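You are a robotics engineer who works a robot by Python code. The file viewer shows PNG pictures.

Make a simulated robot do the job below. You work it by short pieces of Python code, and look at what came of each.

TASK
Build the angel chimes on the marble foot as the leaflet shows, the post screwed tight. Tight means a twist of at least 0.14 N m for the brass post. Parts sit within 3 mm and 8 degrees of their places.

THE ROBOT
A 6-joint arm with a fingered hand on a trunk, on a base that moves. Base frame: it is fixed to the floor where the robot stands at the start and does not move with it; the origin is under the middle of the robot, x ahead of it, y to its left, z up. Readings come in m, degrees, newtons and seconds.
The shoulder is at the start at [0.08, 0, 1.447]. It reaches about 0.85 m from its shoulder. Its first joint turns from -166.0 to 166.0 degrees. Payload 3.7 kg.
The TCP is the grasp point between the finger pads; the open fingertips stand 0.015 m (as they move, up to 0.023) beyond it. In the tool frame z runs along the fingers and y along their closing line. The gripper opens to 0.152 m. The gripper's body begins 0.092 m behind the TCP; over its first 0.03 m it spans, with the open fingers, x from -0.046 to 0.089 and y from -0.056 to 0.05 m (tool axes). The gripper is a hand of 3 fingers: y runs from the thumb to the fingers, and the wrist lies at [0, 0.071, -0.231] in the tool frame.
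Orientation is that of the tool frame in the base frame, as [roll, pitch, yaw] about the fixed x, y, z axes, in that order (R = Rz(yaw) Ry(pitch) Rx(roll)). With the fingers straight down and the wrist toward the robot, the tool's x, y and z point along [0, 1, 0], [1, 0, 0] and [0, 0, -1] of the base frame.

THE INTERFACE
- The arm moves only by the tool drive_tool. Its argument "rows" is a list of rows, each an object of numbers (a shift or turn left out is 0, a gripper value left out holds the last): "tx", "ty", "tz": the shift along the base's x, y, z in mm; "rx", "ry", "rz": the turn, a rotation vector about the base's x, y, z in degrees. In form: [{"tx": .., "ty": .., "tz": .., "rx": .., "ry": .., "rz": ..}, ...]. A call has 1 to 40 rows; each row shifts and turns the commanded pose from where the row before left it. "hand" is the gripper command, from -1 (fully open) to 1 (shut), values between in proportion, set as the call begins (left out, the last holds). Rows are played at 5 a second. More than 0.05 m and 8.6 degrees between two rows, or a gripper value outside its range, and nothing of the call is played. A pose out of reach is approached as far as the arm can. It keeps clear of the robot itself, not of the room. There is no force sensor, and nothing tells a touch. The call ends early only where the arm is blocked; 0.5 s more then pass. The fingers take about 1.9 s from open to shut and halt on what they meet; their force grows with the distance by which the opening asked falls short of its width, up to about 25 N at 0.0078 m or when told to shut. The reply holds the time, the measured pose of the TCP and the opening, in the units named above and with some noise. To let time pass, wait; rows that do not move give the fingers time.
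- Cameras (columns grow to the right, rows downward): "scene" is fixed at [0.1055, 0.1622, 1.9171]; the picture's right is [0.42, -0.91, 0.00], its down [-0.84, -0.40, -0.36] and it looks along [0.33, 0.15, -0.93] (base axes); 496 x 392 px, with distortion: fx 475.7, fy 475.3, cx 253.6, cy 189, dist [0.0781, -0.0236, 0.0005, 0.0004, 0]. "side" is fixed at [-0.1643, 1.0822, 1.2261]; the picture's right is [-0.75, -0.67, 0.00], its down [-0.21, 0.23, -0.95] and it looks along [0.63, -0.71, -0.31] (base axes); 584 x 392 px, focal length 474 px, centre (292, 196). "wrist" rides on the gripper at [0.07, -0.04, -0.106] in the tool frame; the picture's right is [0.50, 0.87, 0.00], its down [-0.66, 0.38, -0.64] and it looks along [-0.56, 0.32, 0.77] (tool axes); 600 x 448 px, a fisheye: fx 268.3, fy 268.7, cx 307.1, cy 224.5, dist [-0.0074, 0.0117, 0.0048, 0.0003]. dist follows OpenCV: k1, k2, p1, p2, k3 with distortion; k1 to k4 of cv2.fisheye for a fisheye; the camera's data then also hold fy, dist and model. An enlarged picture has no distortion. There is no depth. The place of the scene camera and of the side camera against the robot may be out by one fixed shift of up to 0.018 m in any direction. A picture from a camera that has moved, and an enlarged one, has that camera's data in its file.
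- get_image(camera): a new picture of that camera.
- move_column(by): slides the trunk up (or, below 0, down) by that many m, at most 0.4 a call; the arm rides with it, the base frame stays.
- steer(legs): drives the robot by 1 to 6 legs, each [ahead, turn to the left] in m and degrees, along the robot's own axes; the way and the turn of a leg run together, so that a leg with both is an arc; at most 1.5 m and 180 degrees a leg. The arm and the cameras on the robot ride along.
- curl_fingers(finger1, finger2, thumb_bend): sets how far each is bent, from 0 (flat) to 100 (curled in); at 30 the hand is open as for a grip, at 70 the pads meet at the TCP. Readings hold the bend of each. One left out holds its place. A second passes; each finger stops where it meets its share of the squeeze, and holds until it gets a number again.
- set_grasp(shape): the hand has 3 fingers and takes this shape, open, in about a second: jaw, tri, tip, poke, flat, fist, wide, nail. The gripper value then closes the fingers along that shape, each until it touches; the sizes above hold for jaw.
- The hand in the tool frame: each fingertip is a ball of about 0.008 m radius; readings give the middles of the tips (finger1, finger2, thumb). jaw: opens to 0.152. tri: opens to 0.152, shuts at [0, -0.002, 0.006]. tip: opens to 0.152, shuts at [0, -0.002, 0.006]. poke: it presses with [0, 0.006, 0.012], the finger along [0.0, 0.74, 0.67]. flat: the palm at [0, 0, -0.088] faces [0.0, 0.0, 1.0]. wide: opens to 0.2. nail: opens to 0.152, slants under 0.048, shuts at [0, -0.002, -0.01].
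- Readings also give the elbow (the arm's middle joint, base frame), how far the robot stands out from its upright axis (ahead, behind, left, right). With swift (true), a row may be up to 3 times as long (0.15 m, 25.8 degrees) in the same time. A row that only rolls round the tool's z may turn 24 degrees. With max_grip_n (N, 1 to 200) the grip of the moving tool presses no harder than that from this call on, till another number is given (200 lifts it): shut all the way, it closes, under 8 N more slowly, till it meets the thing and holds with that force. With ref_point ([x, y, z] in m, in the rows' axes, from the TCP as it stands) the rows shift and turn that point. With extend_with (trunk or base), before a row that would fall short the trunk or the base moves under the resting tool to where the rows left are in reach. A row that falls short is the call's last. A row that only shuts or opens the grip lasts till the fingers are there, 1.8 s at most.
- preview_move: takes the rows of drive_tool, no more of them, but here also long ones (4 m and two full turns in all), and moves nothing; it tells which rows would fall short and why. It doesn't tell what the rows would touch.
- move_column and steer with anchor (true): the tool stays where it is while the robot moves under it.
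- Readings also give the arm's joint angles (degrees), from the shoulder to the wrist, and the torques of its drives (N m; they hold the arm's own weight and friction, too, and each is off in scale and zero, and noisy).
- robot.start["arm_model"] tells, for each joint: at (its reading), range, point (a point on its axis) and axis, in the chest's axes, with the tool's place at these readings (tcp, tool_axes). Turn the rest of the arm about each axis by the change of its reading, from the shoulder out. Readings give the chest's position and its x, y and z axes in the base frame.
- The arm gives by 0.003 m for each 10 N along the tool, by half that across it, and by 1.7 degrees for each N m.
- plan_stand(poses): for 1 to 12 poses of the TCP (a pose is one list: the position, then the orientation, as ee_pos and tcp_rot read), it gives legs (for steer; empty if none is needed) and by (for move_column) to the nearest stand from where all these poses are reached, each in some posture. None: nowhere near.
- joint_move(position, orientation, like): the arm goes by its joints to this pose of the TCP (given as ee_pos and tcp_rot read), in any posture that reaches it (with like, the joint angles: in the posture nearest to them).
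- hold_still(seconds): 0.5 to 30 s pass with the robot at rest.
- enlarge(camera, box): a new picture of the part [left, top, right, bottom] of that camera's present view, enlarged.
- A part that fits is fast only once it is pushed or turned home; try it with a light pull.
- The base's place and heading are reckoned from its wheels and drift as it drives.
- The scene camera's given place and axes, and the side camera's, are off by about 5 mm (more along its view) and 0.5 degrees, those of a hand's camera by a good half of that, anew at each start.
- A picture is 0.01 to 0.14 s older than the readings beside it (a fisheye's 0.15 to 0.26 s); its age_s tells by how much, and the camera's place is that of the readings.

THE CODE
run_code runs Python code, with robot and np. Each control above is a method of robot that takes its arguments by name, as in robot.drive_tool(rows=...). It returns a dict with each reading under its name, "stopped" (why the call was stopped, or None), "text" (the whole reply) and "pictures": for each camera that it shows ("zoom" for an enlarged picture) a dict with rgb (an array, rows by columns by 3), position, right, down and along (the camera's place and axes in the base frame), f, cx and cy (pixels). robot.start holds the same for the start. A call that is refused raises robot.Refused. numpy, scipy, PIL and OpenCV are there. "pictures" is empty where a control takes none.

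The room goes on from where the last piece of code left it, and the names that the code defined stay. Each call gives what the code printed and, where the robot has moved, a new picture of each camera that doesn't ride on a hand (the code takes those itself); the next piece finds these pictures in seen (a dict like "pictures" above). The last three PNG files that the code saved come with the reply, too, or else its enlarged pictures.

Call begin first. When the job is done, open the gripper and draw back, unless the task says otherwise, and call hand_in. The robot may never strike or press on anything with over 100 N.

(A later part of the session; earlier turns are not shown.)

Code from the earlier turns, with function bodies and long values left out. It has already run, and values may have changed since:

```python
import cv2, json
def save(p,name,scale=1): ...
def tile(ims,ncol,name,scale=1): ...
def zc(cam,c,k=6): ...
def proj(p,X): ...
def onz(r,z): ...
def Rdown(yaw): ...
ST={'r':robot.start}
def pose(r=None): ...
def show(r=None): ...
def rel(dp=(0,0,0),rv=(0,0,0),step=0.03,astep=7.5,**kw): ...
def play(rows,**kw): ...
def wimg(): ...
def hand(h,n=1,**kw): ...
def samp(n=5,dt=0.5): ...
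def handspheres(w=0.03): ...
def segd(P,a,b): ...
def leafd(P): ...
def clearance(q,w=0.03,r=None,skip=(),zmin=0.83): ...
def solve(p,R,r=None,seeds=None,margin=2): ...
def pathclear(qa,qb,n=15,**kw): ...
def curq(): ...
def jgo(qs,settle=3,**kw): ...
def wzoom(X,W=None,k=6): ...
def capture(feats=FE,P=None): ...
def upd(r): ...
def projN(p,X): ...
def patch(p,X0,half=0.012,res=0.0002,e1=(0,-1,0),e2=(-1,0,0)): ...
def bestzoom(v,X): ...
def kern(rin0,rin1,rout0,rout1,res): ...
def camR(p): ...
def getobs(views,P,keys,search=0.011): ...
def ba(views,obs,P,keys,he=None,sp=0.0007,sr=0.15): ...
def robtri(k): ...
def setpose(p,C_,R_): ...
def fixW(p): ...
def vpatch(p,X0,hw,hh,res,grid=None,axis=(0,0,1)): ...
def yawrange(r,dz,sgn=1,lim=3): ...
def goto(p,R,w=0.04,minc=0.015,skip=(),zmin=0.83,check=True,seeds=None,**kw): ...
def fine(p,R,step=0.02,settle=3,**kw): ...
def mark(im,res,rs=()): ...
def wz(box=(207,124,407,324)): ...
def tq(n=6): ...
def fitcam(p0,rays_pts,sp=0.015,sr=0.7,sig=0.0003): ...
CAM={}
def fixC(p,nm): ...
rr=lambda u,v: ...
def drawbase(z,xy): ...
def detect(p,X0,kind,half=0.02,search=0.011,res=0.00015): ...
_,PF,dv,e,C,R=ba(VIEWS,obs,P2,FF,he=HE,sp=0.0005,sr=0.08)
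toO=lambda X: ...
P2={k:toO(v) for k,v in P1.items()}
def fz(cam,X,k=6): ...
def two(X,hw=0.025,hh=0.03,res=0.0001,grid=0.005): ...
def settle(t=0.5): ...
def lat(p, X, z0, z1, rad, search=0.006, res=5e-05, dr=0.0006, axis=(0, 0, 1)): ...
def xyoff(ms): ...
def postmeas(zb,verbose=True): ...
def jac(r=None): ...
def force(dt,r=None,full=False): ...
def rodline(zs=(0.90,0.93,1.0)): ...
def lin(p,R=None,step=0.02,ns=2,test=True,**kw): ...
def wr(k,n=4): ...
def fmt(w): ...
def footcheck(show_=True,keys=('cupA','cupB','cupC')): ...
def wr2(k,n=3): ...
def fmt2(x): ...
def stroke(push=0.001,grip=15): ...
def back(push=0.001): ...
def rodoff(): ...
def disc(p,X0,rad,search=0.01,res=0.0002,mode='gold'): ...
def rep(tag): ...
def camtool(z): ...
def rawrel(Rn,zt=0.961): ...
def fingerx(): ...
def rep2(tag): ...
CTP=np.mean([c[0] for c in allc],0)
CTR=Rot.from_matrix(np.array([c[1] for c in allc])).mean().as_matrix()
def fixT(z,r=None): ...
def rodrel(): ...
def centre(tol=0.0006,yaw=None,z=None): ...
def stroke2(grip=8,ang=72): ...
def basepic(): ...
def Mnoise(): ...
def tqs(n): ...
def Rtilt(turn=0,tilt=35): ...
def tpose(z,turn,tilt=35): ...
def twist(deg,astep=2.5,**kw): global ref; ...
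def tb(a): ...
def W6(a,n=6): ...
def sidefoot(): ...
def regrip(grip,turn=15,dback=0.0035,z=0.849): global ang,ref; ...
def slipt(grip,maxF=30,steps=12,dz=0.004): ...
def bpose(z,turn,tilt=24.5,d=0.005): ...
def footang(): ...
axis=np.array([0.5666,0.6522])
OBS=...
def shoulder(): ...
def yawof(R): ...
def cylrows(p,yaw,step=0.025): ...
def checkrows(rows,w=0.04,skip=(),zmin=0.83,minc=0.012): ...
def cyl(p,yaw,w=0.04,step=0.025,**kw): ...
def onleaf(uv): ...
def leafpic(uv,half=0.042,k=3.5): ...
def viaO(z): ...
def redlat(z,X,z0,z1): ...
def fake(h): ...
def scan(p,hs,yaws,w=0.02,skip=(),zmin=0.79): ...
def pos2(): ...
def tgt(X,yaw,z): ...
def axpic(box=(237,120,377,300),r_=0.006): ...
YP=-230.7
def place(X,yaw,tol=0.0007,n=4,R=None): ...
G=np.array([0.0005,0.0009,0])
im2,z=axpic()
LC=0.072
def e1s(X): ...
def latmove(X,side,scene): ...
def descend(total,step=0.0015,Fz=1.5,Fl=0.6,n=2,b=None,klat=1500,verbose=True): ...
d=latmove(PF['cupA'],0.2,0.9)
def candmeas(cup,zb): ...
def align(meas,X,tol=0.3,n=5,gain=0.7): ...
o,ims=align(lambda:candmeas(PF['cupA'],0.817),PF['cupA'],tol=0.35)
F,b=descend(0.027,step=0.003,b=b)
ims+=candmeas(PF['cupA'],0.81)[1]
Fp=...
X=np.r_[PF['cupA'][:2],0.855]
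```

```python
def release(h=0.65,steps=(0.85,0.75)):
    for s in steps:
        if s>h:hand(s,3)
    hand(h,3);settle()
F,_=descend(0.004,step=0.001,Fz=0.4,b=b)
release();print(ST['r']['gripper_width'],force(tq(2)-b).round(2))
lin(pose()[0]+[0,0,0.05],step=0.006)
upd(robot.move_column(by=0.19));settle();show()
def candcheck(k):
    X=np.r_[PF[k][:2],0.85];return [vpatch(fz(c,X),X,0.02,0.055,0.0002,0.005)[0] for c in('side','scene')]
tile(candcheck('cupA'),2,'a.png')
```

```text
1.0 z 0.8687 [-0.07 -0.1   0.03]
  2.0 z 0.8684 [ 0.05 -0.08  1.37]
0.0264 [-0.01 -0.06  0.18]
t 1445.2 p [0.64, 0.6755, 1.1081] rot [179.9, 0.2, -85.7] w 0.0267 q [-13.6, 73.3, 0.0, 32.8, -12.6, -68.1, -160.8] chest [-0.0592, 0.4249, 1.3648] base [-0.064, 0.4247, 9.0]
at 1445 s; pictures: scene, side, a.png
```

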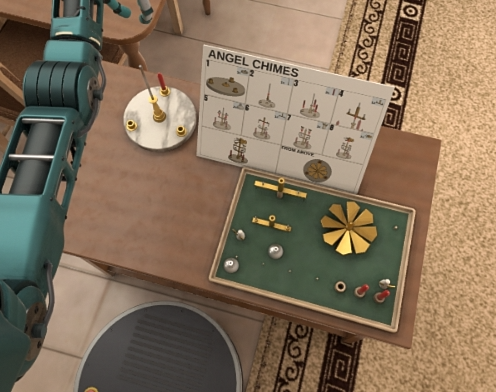

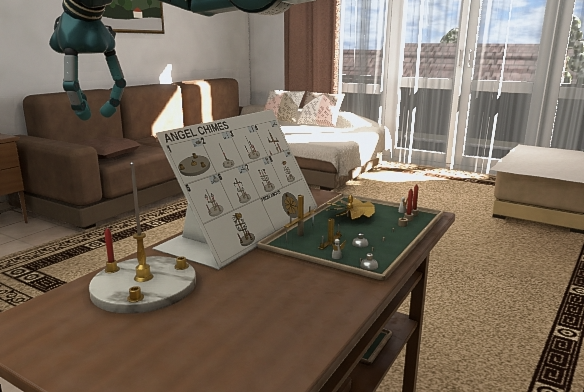

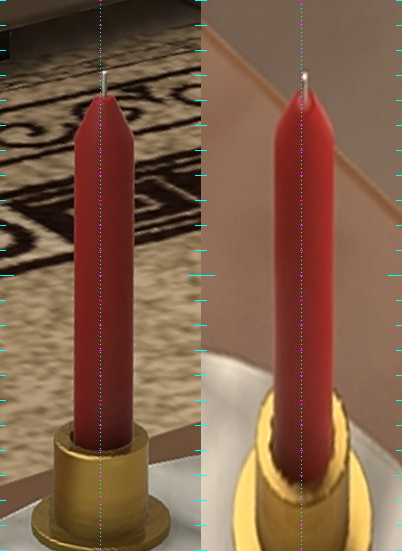

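```python
def toolray(z,u,v):
    d=CTR@np.array([(u-z['cx'])/z['f'],(v-z['cy'])/z['f'],1]);return CTP,d/np.linalg.norm(d)
print('held tip in tool',onz(toolray(z,322,364),-0.0146)*1000,'before closing',onz(toolray(z,315,378),-0.0146)*1000)
def tofoot_via(w=0.03):
    cyl([0.42,0.25,1.0],-170,w=w);cyl([0.48,0.45,1.06],-125,w=w)
def totray_via(w=0.03):
    cyl([0.48,0.45,1.06],-125,w=w);cyl([0.42,0.25,1.0],-170,w=w)
cyl([0.53,0.60,1.11],-95);totray_via()
upd(robot.move_column(by=-0.04,anchor=True));settle();hand(0.6,3)
OBS['cand']=(P2['c2'],P2['c3'],0.012)
def overcandle(k,yaw):
    cyl(tgt(P2[k],yaw,0.93),yaw,w=0.03)
    lin(tgt(P2[k],yaw,0.895),Rdown(yaw));print(place(np.r_[P2[k][:2],0.895],yaw,tol=0.001)*1000)
    b=tq(2);lin(tgt(P2[k],yaw,0.856),Rdown(yaw),step=0.006);print(force(tq(2)-b).round(2));print(place(np.r_[P2[k][:2],0.856],yaw)*1000);show()
overcandle('c2',YP)
im,z=axpic();p,R=pose();print(projN(z,p+R@(G+[0,0,p[2]-0.870])));save(im,'a.png')
```

```text
held tip in tool [  0.4278   1.6888 -14.6   ] before closing [ -2.5496   2.2124 -14.6   ]
[-0.2814  0.3799 -0.9073]
[ 0.17 -0.28 -0.48]
[ 0.0286  0.6631 -0.9198]
t 1470.8 p [0.3567, 0.0101, 0.8569] rot [-180.0, -0.3, 129.7] w 0.0306 q [53.4, 52.5, 0.0, 31.8, -39.7, -89.8, -81.7] chest [-0.0618, 0.4241, 1.3268] base [-0.064, 0.4247, 9.0]
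(np.float64(317.57483060359175), np.float64(355.254833000273))
at 1471 s; pictures: scene, side, a.png
```

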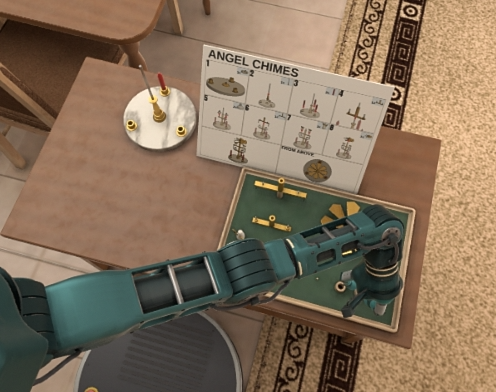

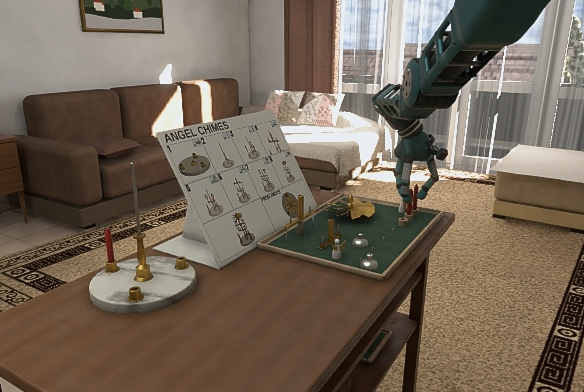

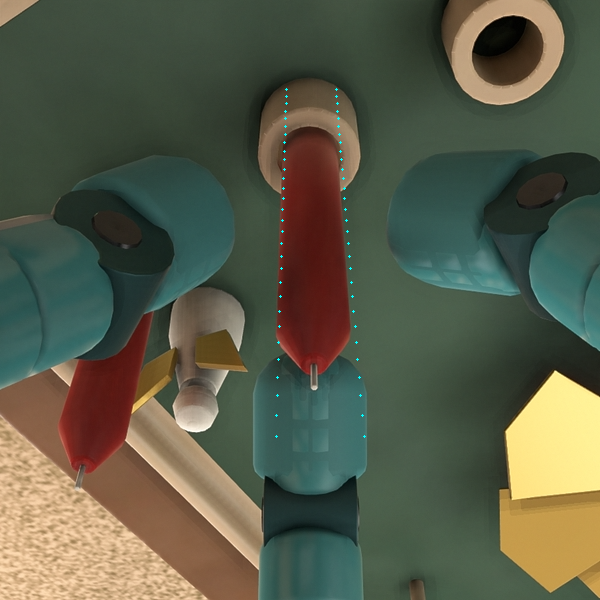

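```python
def liftcandle():
    b=tq(3);hand(1,10,max_grip_n=6);settle();print('grip',ST['r']['gripper_width'],force(tq(2)-b).round(2));zg=pos2()[0][2]
    for i in range(2):
        rel([0,0,0.01],step=0.004);settle();F=force(tq(1)-b);print(F.round(2));assert np.linalg.norm(F)<1.5
    rel([0,0,0.08],step=0.01);settle();return zg-0.7845
LC=liftcandle();print(LC)
OBS['candA']=(np.r_[PF['cupA'][:2],0.8],np.r_[PF['cupA'][:2],0.89],0.006)
cyl([0.42,0.22,0.985],-172,w=0.012);cyl([0.47,0.45,1.0],-125,w=0.012)
YB=-112
cyl([0.45,0.64,0.99],-105,w=0.012);cyl(tgt(PF['cupB']+[-0.03,0.02,0],YB,0.96),YB,w=0.012);print(cyl(tgt(PF['cupB'],YB,0.92),YB,w=0.012,step=0.01,minc=0.008))
lin(tgt(PF['cupB'],YB,0.8175+LC+0.003),Rdown(YB),step=0.006);show()
o,ims=candmeas(PF['cupB'],pose()[0][2]-LC)
tile(ims+[axpic()[0]],3,'a.png')
```

```text
grip 0.0096 [-0.06 -0.05 -0.02]
[-0.02 -0.05 -0.13]
[-0.02  0.01 -0.05]
0.07231720054012614
(np.float64(0.0158138094492467), 'post')
t 1500.9 p [0.514, 0.7039, 0.8916] rot [179.9, -0.2, -112.1] w 0.0085 q [-25.0, 42.7, 0.0, 59.6, -33.0, -79.5, -124.3] chest [-0.0615, 0.4254, 1.3266] base [-0.064, 0.4247, 9.0]
offset side, scene mm [-2.2  1.8]
at 1501 s; pictures: scene, side, a.png
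```

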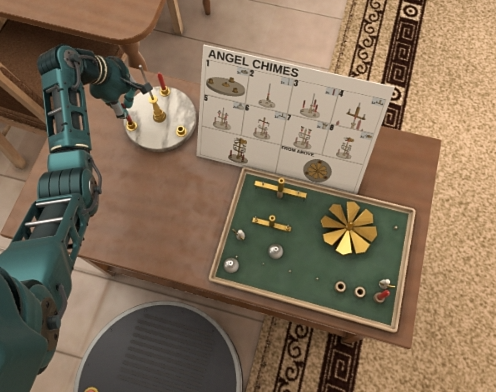

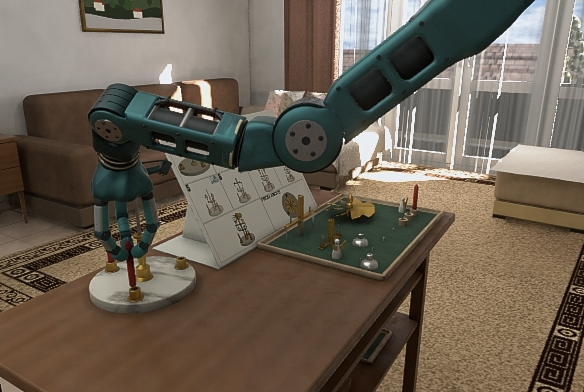

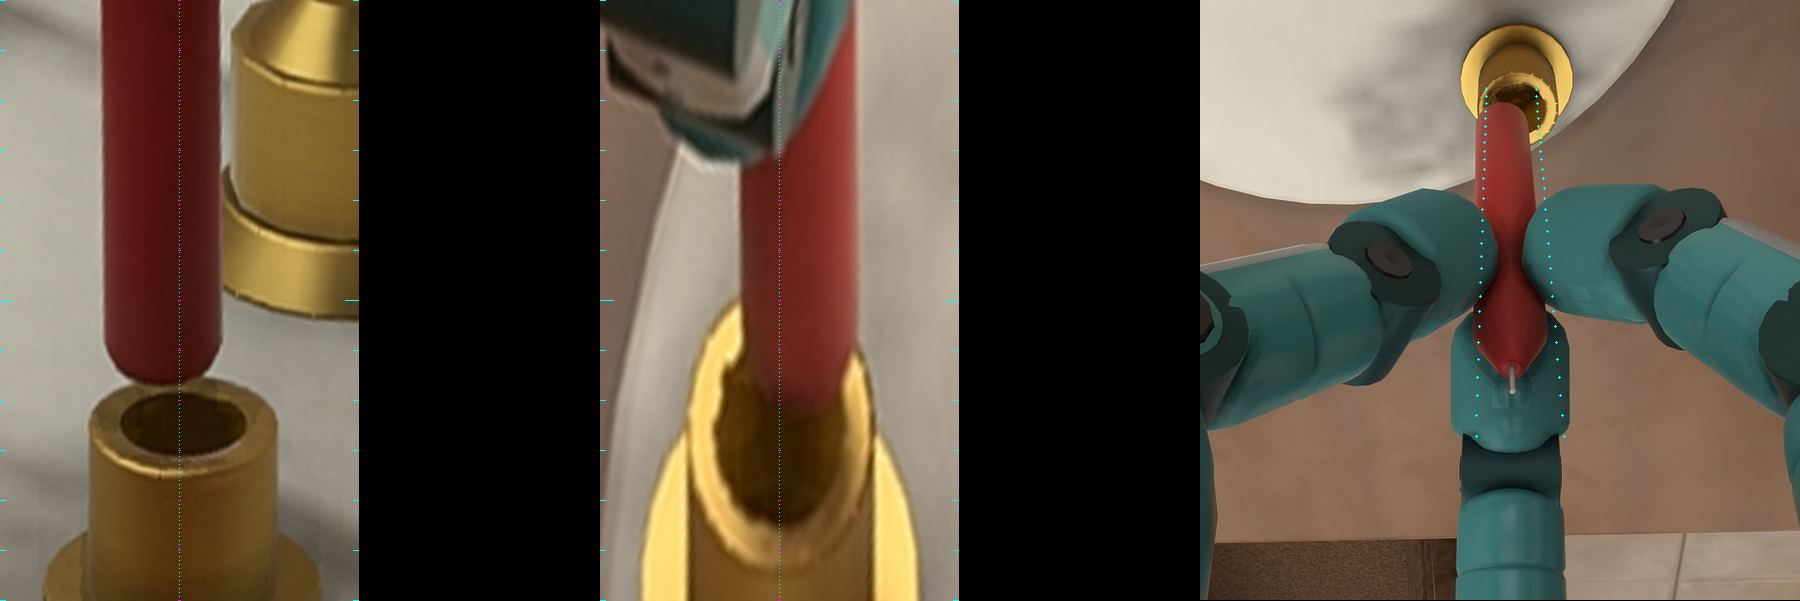

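```python
def insertcandle(k,drop=0.0045):
    o,ims=candmeas(PF[k],0.822);d=latmove(PF[k],-o[0],-o[1])*0.85;rel([d[0],d[1],-drop],step=0.003);settle(0.6)
    b=tq(3)
    for attempt in range(3):
        o,ims=align(lambda:candmeas(PF[k],0.818),PF[k],tol=0.45,gain=0.6);z0=pose()[0][2]
        F,b=descend(0.024,step=0.003,b=b,Fz=1.2)
        if z0-pose()[0][2]>0.012:break
        print('on the rim');rel([0,0,0.0035]);settle()
    else: raise Exception('not in')
    F,_=descend(0.003,step=0.0015,Fz=3,b=b)
    for i in range(5):
        if F[2]<1.2:break
        rel([0,0,min(0.0015,F[2]/1500)]);settle();F=force(tq(2)-b)
    return ims,b
ims,b=insertcandle('cupB')
release();print(ST['r']['gripper_width'],force(tq(2)-b).round(2))
lin(pose()[0]+[0,0,0.06],step=0.006);cyl([0.46,0.70,0.97],-110,minc=0.005)
OBS['candB']=(np.r_[PF['cupB'][:2],0.8],np.r_[PF['cupB'][:2],0.89],0.006)
cyl([0.44,0.55,1.0],-115)
tile(ims+candcheck('cupB'),4,'a.png')
```

```text
offset side, scene mm [-2.2  1.8]
offset side, scene mm [-0.95 -1.6 ]
offset side, scene mm [ 0.3 -0.4]
  3.0 z 0.8839 [ 0.05 -0.01 -0.16]
  6.0 z 0.8803 [ 0.01 -0.02  0.  ]
  9.0 z 0.8777 [ 0.   -0.05 -0.05]
  12.0 z 0.8759 [ 0.05  0.05 -0.01]
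  15.0 z 0.8735 [-0.02  0.02  0.04]
  18.0 z 0.8706 [ 0.38 -0.22  1.79]
  1.5 z 0.8701 [ 0.29 -0.    2.78]
  3.0 z 0.8691 [ 0.57 -0.25  4.42]
0.0256 [0.03 0.   0.06]
at 1542 s; pictures: scene, side, a.png
```

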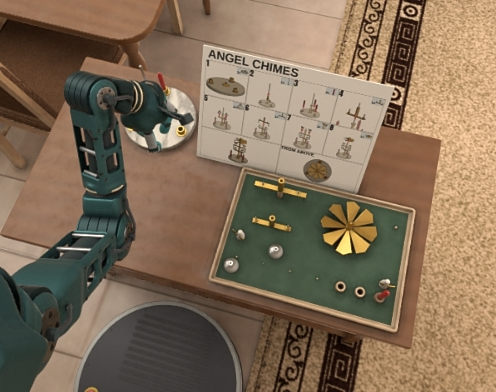

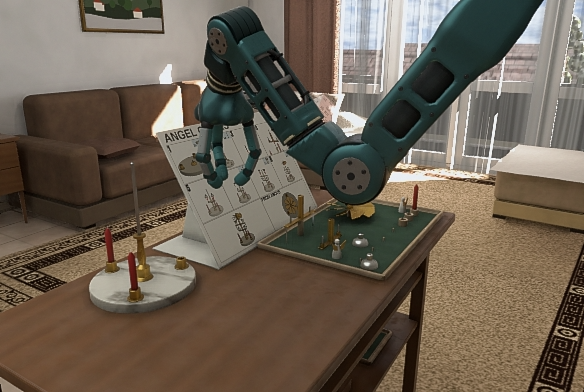

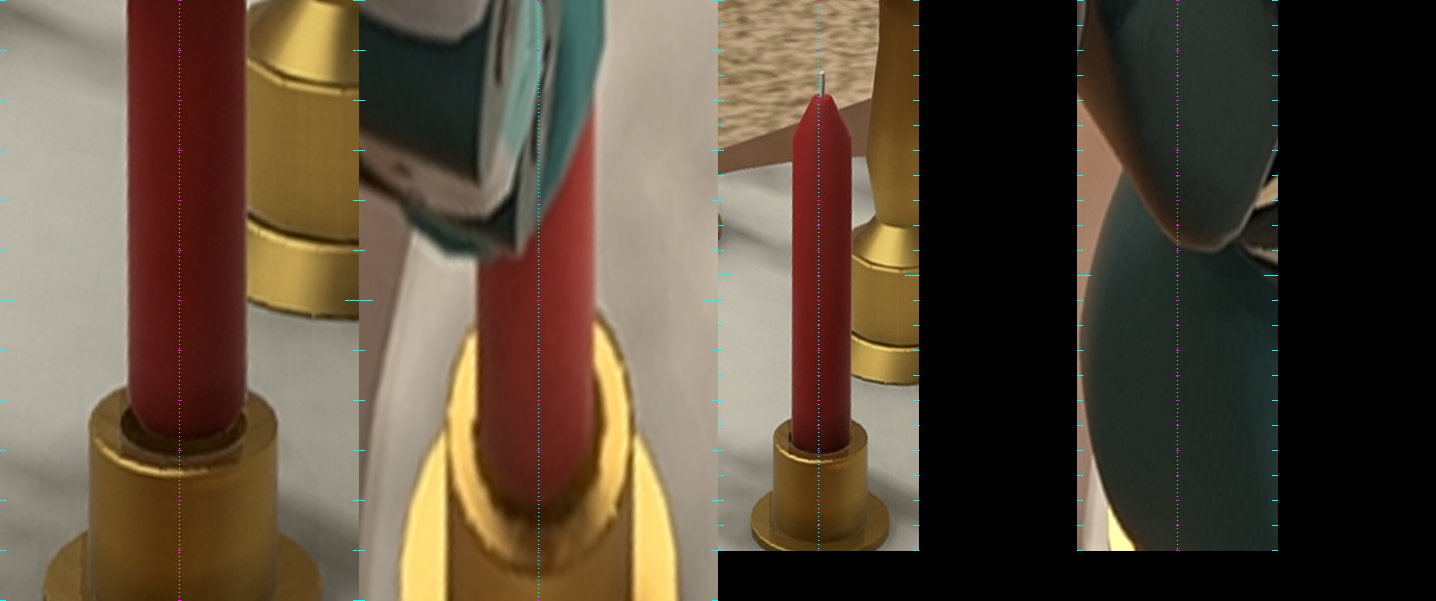

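```python
cyl([0.47,0.42,1.0],-128);cyl([0.42,0.22,0.985],-165);hand(0.6,3)
OBS['cand']=(P2['c3'],P2['c3']+[0,0,0.001],0.012)
overcandle('c3',-172)
im,z=axpic();p,R=pose();print(projN(z,p+R@(G+[0,0,p[2]-0.870])));save(im,'a.png')
```

```text
[-0.7366 -0.3037 -0.4958]
[ 0.16 -0.08  0.02]
[0.2903 0.2988 0.6914]
t 1559.8 p [0.3649, -0.0343, 0.8558] rot [179.6, 0.1, -171.9] w 0.0295 q [59.4, 43.9, 0.0, 49.6, -22.6, -60.3, -142.8] chest [-0.0605, 0.425, 1.3289] base [-0.064, 0.4247, 9.0]
(np.float64(317.69648202732816), np.float64(359.99097287416083))
at 1560 s; pictures: scene, side, a.png
```

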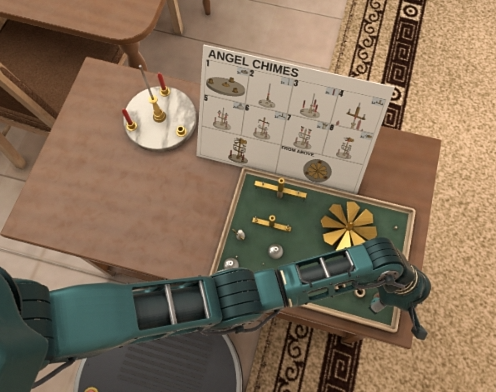

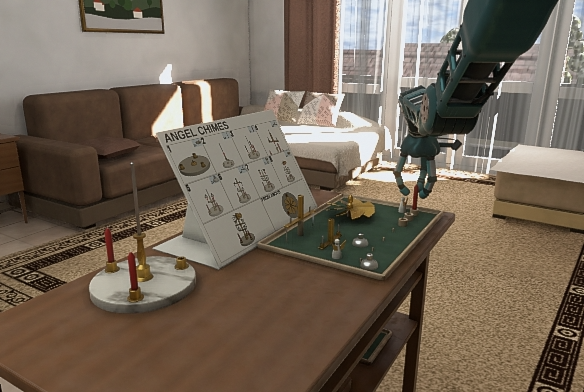

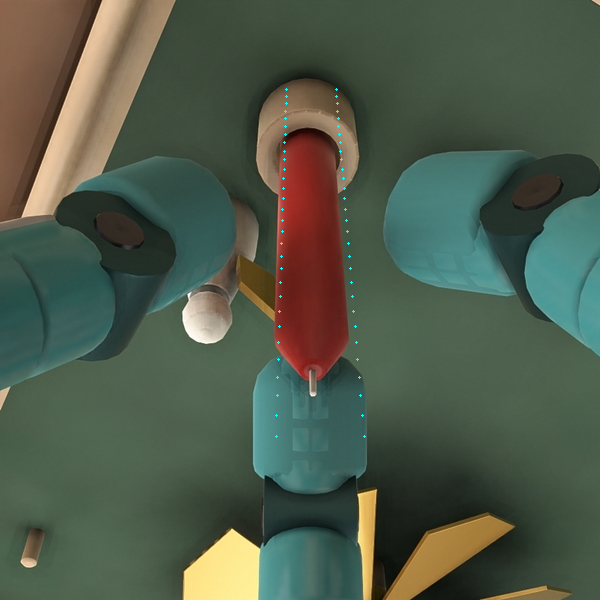

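```python
LC=liftcandle();print(LC);del OBS['cand']
cyl([0.42,0.22,0.985],-160,w=0.012);cyl([0.47,0.45,0.99],-115,w=0.012)
YC=-97
print(cyl(tgt(PF['cupC']+[-0.04,-0.01,0],YC,0.93),YC,w=0.012));print(cyl(tgt(PF['cupC'],YC,0.915),YC,w=0.012,step=0.01,minc=0.008))
b=tq(2);lin(tgt(PF['cupC'],YC,0.8175+LC+0.003),Rdown(YC),step=0.006);show();print(force(tq(2)-b).round(2))
o,ims=candmeas(PF['cupC'],pose()[0][2]-LC)
tile(ims+[axpic()[0]],3,'a.png')
```

```text
grip 0.0096 [-0.09  0.19  0.04]
[-0.06  0.22  0.03]
[ 0.02  0.03 -0.11]
0.07075299515864397
(np.float64(0.046069181960593536), 'leaf')
(np.float64(0.020594195341456102), 'post')
t 1588.8 p [0.5508, 0.5798, 0.8915] rot [179.5, 0.0, -96.9] w 0.0098 q [-8.7, 35.9, 0.0, 72.9, -16.2, -72.5, -155.4] chest [-0.0605, 0.4252, 1.3289] base [-0.064, 0.4247, 9.0]
[ 0.2   0.09 -0.15]
offset side, scene mm [-3.4   1.75]
at 1590 s; pictures: scene, side, a.png
```

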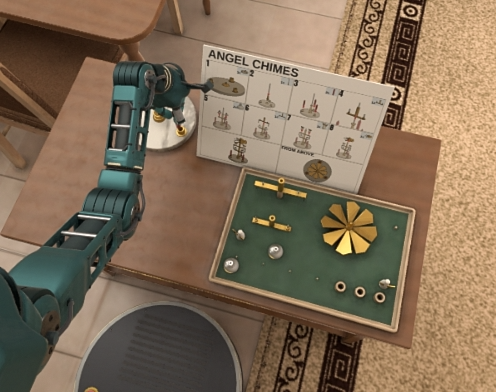

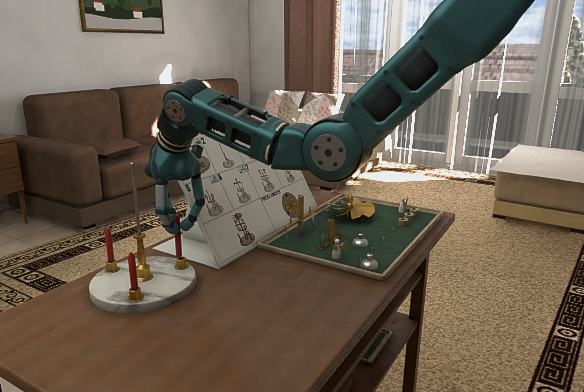

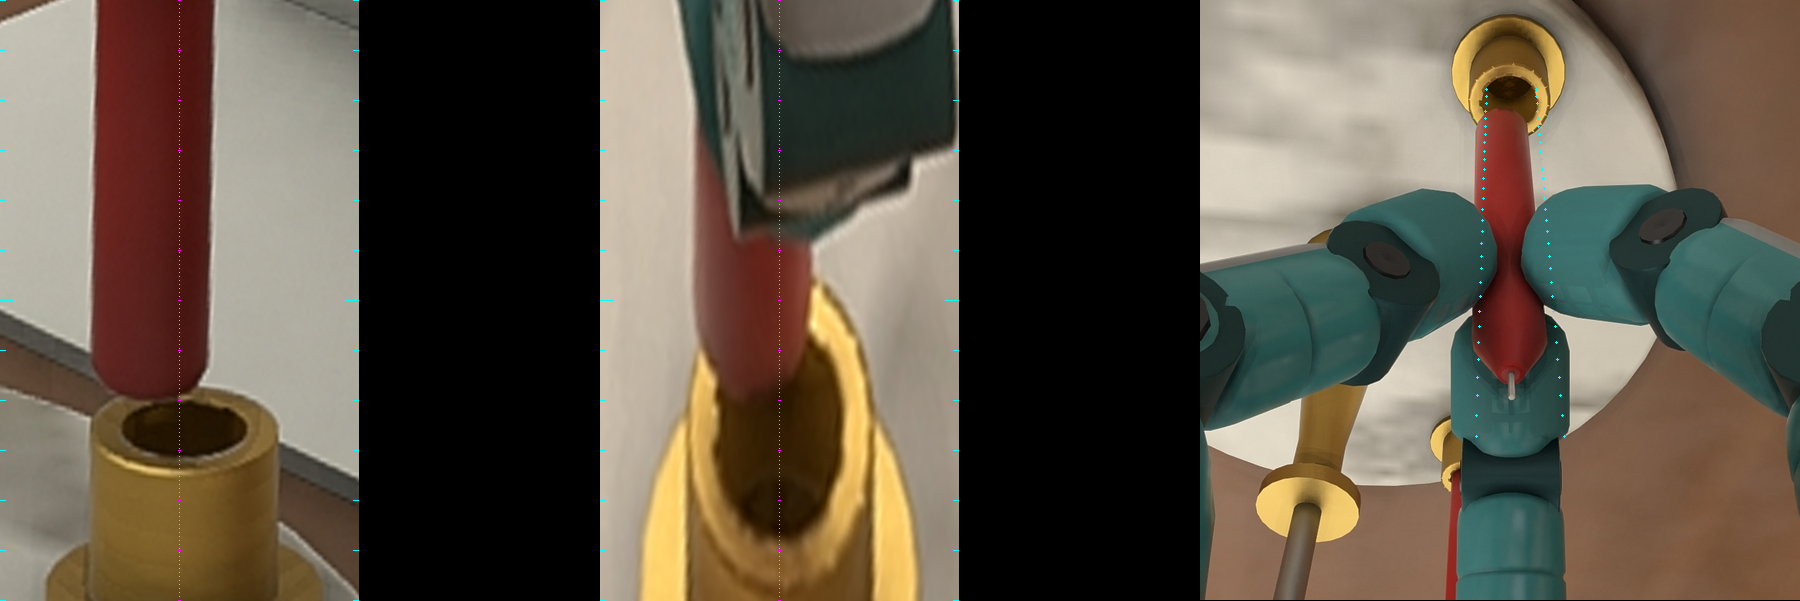

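```python
def candmeas(cup,zb):
    Z={c:fz(c,np.r_[cup[:2],0.835]) for c in('side','scene')}
    ref_=[lat(Z[c],cup,0.806,0.813,0.009,search=0.002,dr=0.0003)[0] for c in Z]
    ms=[lat(Z[c],cup,zb+0.005,zb+0.0105,0.0058,search=0.005,dr=0.0002)[0] for c in Z]
    o=(np.array(ms)-ref_)*1000;print('offset side, scene mm',o.round(2))
    return o,[vpatch(Z[c],np.r_[cup[:2],0.83],0.018,0.03,0.0001,0.005)[0] for c in Z]
d=latmove(PF['cupC'],3.4,2.9)*0.75;rel([d[0],d[1],-0.001]);settle(0.6)
o,ims=candmeas(PF['cupC'],0.8215)
d=latmove(PF['cupC'],-o[0],-o[1])*0.6
if np.abs(o).max()<2.5:
    rel([d[0],d[1],-0.0025]);settle(0.6);o,im2=candmeas(PF['cupC'],0.8185);ims+=im2
show();tile(ims,4,'a.png')
```

```text
offset side, scene mm [-0.65 -0.05]
offset side, scene mm [-0.9  -0.45]
t 1592.5 p [0.5497, 0.5784, 0.8876] rot [179.5, 0.0, -96.9] w 0.0093 q [-8.4, 35.4, 0.0, 72.9, -16.1, -72.1, -155.6] chest [-0.0605, 0.4252, 1.3289] base [-0.064, 0.4247, 9.0]
at 1592 s; pictures: scene, side, a.png
```

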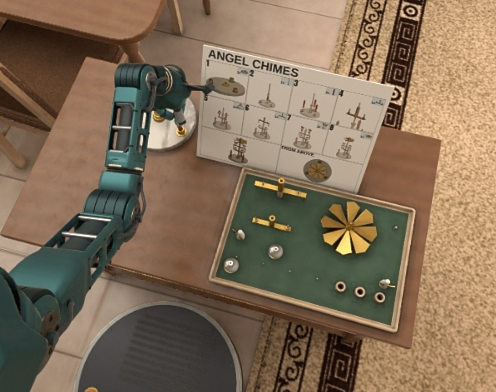

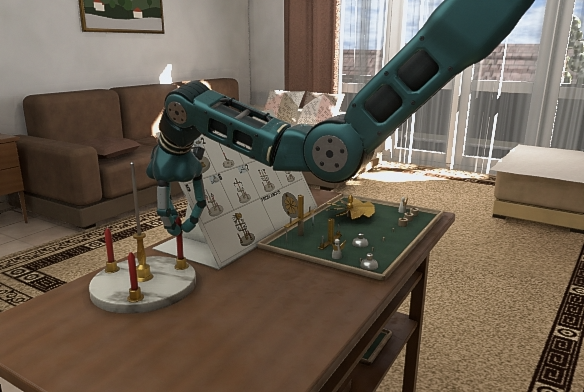

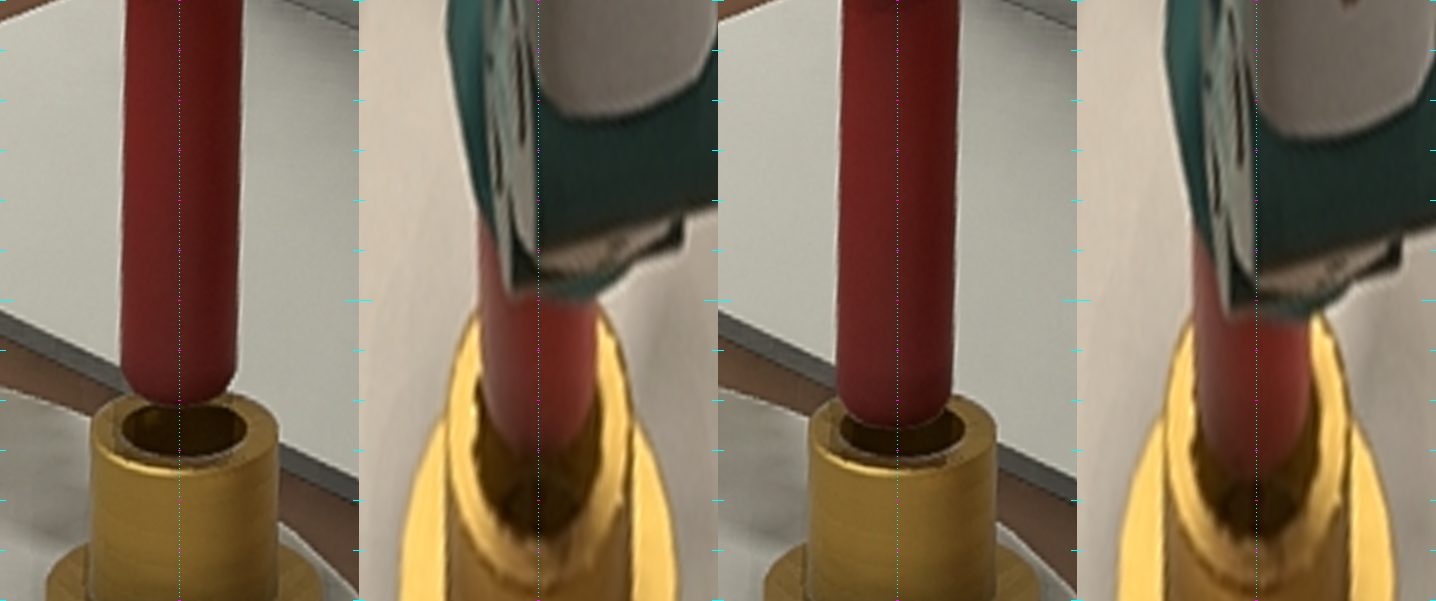

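```python
b=tq(3);k='cupC'
for attempt in range(3):
    o,ims=align(lambda:candmeas(PF[k],0.818),PF[k],tol=0.45,gain=0.6);z0=pose()[0][2]
    F,b=descend(0.024,step=0.003,b=b,Fz=1.2)
    if z0-pose()[0][2]>0.012:break
    print('on the rim');rel([0,0,0.0035]);settle()
else: raise Exception('not in')
F,_=descend(0.003,step=0.0015,Fz=3,b=b)
for i in range(5):
    if F[2]<1.2:break
    rel([0,0,min(0.0015,F[2]/1500)]);settle();F=force(tq(2)-b)
release();print(ST['r']['gripper_width'],force(tq(2)-b).round(2))
lin(pose()[0]+[0,0,0.06],step=0.006);cyl([0.49,0.55,0.96],-100,minc=0.005)
OBS['candC']=(np.r_[PF['cupC'][:2],0.8],np.r_[PF['cupC'][:2],0.89],0.006)
cyl([0.46,0.40,0.99],-130);cyl([0.44,0.30,0.96],-140)
tile(candcheck('cupA')+candcheck('cupB')+candcheck('cupC'),6,'a.png')
```

```text
offset side, scene mm [-0.6 -1.1]
offset side, scene mm [ 0.  -1.2]
offset side, scene mm [ 0.35 -0.5 ]
offset side, scene mm [-0.5  -0.45]
offset side, scene mm [0.55 0.75]
  3.0 z 0.8848 [ 0.11 -0.01 -0.15]
  6.0 z 0.8823 [-0.01  0.    0.02]
  9.0 z 0.8785 [ 0.07 -0.05 -0.1 ]
  12.0 z 0.8770 [-0.04  0.05 -0.14]
  15.0 z 0.8723 [ 0.   -0.07 -0.09]
  18.0 z 0.8704 [ 0.11 -0.03 -0.15]
  21.0 z 0.8698 [ 0.4  -0.15  2.1 ]
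  1.5 z 0.8690 [ 0.72 -0.59  4.14]
0.0273 [0.01 0.   0.16]
at 1640 s; pictures: scene, side, a.png
```

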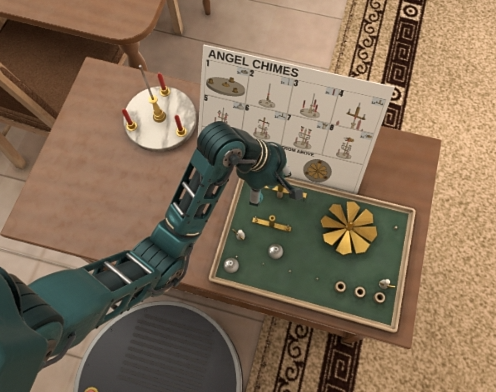

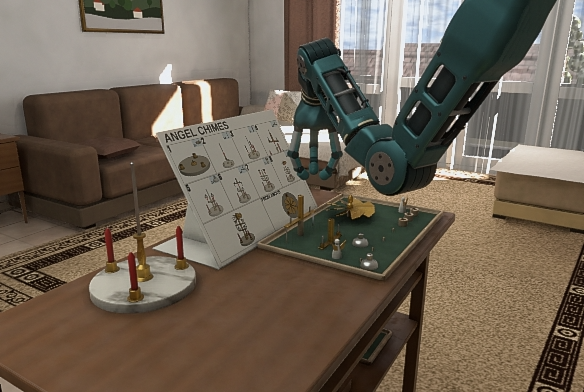

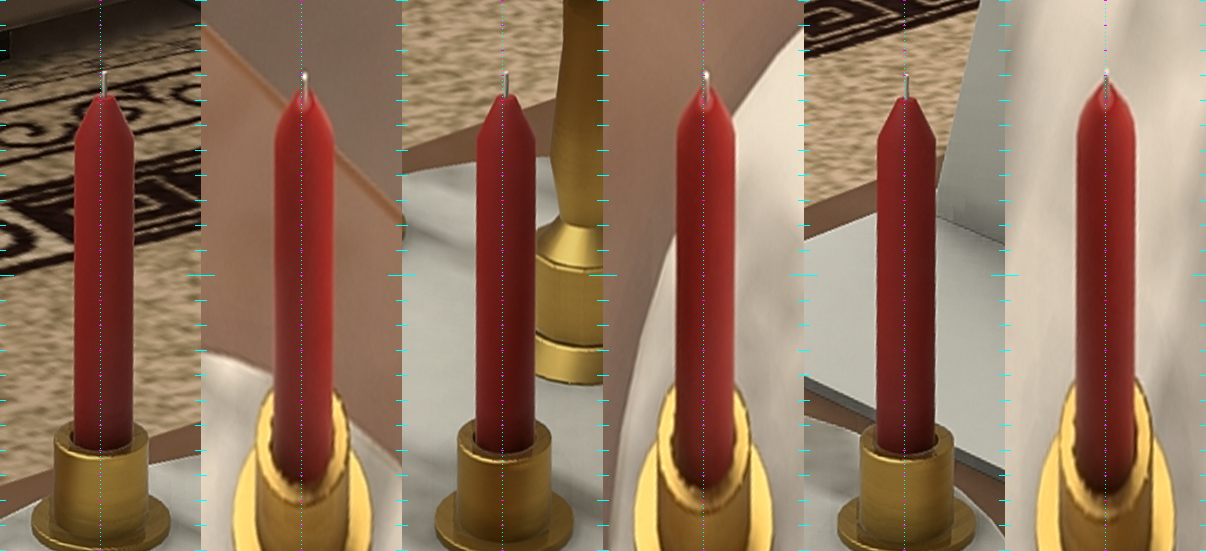

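```python
def seerel(X,kind,box=None,k=6):
    # feature position relative to the TCP reading, free of reading noise in x,y
    p,R=pose();Wn=fixT({'f':268.3,'fy':268.7,'cx':307.1,'cy':224.5,'dist':[-0.0074,0.0117,0.0048,0.0003],'model':'fisheye'})
    z=fixT(zc('wrist',proj(Wn,X),k));Xd,sc,im,c=detect(z,X,kind,search=0.007)
    im=im.copy();cv2.circle(im,(int(round(c[0])),int(round(c[1]))),3,(255,0,0),-1)
    return Xd-(p+R@G),im
def servo(X,kind,ztcp,tol=0.0006,n=5):
    for it in range(n):
        e,im=seerel(X,kind);dz=ztcp-pose()[0][2];print('  servo',(e[:2]*1000).round(2),round(dz*1000,1))
        if np.linalg.norm(e[:2])<tol and abs(dz)<0.0015:break
        g=0.6 if np.linalg.norm(e[:2])<0.003 else 0.8
        rel([e[0]*g,e[1]*g,dz*0.7 if abs(dz)>0.001 else 0]);settle(0.6)
    return im
YL=-135;hand(0.58,3)
cyl(tgt(P2['lowtop'],YL,0.90),YL,w=0.032);lin(tgt(P2['lowtop'],YL,0.868),Rdown(YL),step=0.008);place(np.r_[P2['lowtop'][:2],0.868],YL,tol=0.0015)
im1=servo(P2['lowtop'],'tube',0.868,tol=0.001);print(clearance(curq(),0.032,skip=('low',),zmin=0.79))
b=tq(2);lin(tgt(P2['lowtop'],YL,0.838),Rdown(YL),step=0.006);print(force(tq(2)-b).round(2));im2=servo(P2['lowtop'],'tube',0.838);show()
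tile([im1,im2,axpic(r_=0.007)[0]],3,'a.png')
```

```text
servo [0.85 0.25] -0.6
(np.float64(0.02184095732359253), 'up')
[ 0.08 -0.03  0.13]
  servo [1.4  1.92] -0.5
  servo [0.61 2.14] -1.2
  servo [ 0.45 -0.28] 0.2
t 1651.4 p [0.4234, 0.2615, 0.8378] rot [179.6, 0.0, -134.9] w 0.0334 q [29.0, 14.9, 0.0, 96.3, -16.2, -74.9, -155.8] chest [-0.0609, 0.4265, 1.3262] base [-0.064, 0.4247, 9.0]
at 1651 s; pictures: scene, side, a.png
```

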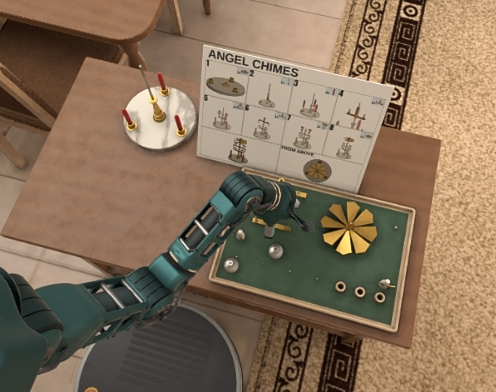

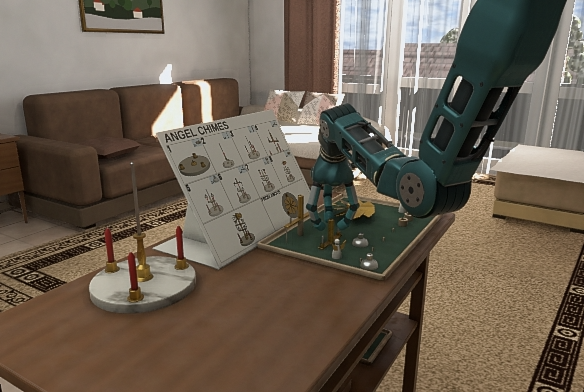

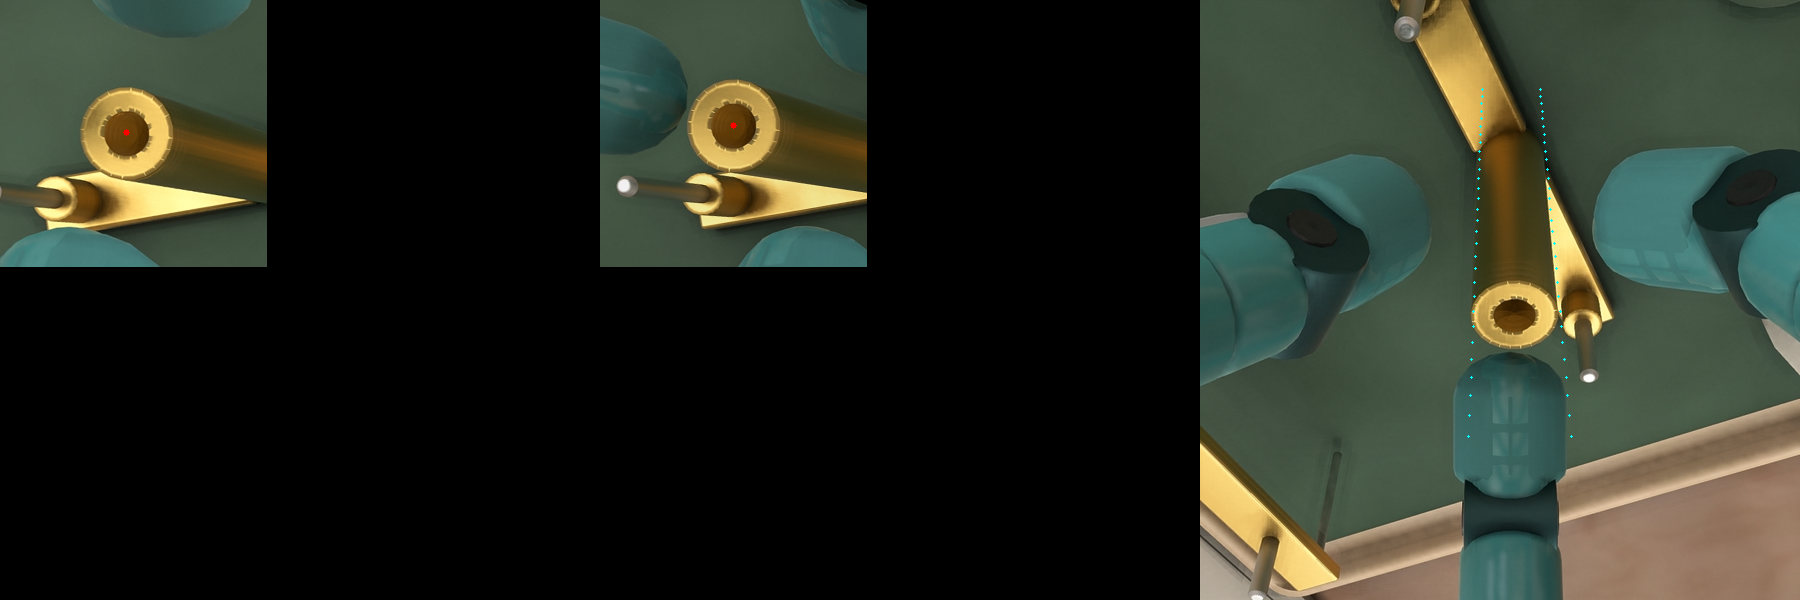

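```python
rel([0,0,-0.001]);settle()
b=tq(3);hand(1,10,max_grip_n=7);settle();print('grip',ST['r']['gripper_width'],force(tq(2)-b).round(2));zg=pos2()[0][2];imA=axpic(r_=0.007)[0]
for i in range(3):
    rel([0,0,0.008],step=0.004);settle();F=force(tq(1)-b);print(F.round(2));assert np.linalg.norm(F)<2
rel([0,0,0.05],step=0.01);settle();show();print(zg)
p=pose()[0];X=np.r_[p[:2],p[2]-0.03]
tile([imA,axpic(r_=0.007)[0],vpatch(fz('side',X),X,0.045,0.045,0.00015,0.005)[0]],3,'a.png');print(X)
```

```text
grip 0.0107 [-0.05  0.09 -0.54]
[-0.23  0.22 -0.39]
[-0.11  0.12 -0.27]
[-0.1   0.09 -0.39]
t 1666.2 p [0.4239, 0.2626, 0.9083] rot [179.6, 0.0, -134.9] w 0.0107 q [29.0, 19.1, 0.0, 106.4, -15.6, -88.6, -159.7] chest [-0.0608, 0.4265, 1.3262] base [-0.064, 0.4247, 9.0]
0.8359406167779045
[0.4239 0.2626 0.8783]
at 1666 s; pictures: scene, side, a.png
```

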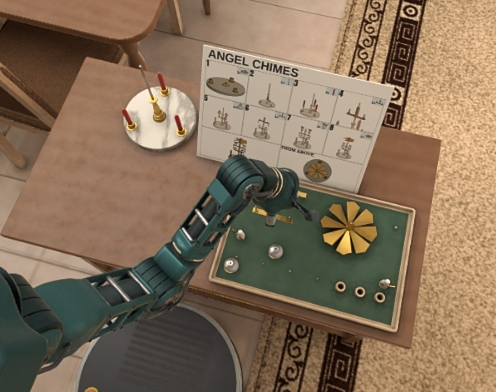

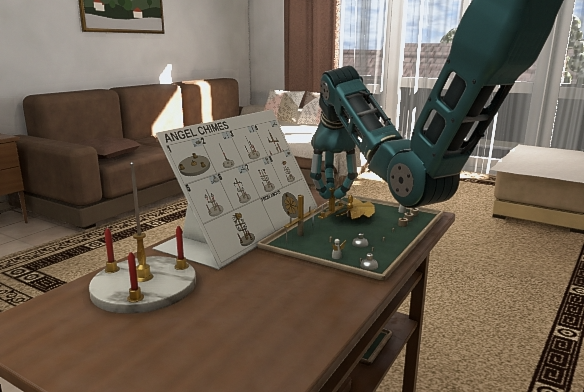

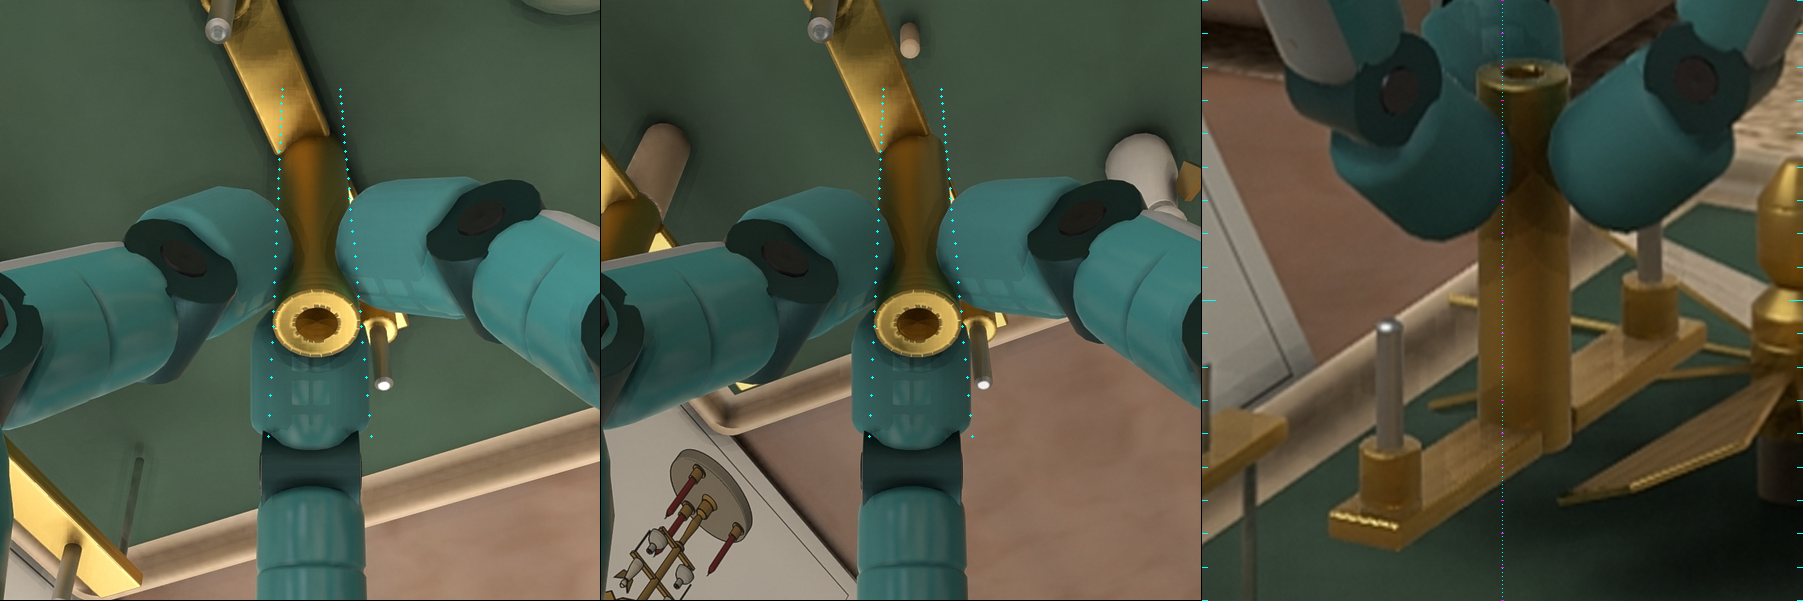

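```python
upd(robot.move_column(by=0.035));settle();del OBS['low']
LB=0.051;YLp=YL+7.9
cyl([0.44,0.30,0.99],-135,w=0.014);cyl([0.48,0.50,1.05],-122,w=0.014);cyl([0.53,0.59,1.10],-124,w=0.014)
cyl(tgt(axis,YLp,1.095),YLp,w=0.014);place(np.r_[axis,1.085],YLp,tol=0.0015);show()
ZT=1.0215
def tubemeas(zb,rodz=(0.995,1.008),bands=((0.010,0.018),(0.024,0.032)),rad=0.007):
    Z={c:fz(c,np.r_[axis,1.035]) for c in('side','scene')}
    ref_=np.array([lat(Z[c],axis,rodz[0],rodz[1],0.003,search=0.003,dr=0.0003)[0] for c in Z])
    ms=np.array([[lat(Z[c],axis,zb+a,zb+b_,rad,search=0.006,dr=0.0003)[0] for c in Z] for a,b_ in bands])
    print('rod',(ref_*1000).round(2),'tube',(ms*1000).round(2).tolist())
    return (ms[0]-ref_)*1000,[vpatch(Z[c],np.r_[axis,1.04],0.025,0.05,0.00014,0.005)[0] for c in Z]
o,ims=tubemeas(pose()[0][2]-LB)
tile(ims+[axpic(r_=0.007)[0]],3,'a.png')
```

```text
t 1681.9 p [0.5684, 0.6512, 1.0856] rot [-179.9, -0.3, -127.1] w 0.0098 q [-18.3, 59.4, 0.0, 60.2, -36.0, -97.9, -127.8] chest [-0.0611, 0.4249, 1.3606] base [-0.064, 0.4247, 9.0]
rod [0.85 1.15] tube [[2.5, -0.2], [2.1, 3.45]]
at 1682 s; pictures: scene, side, a.png
```

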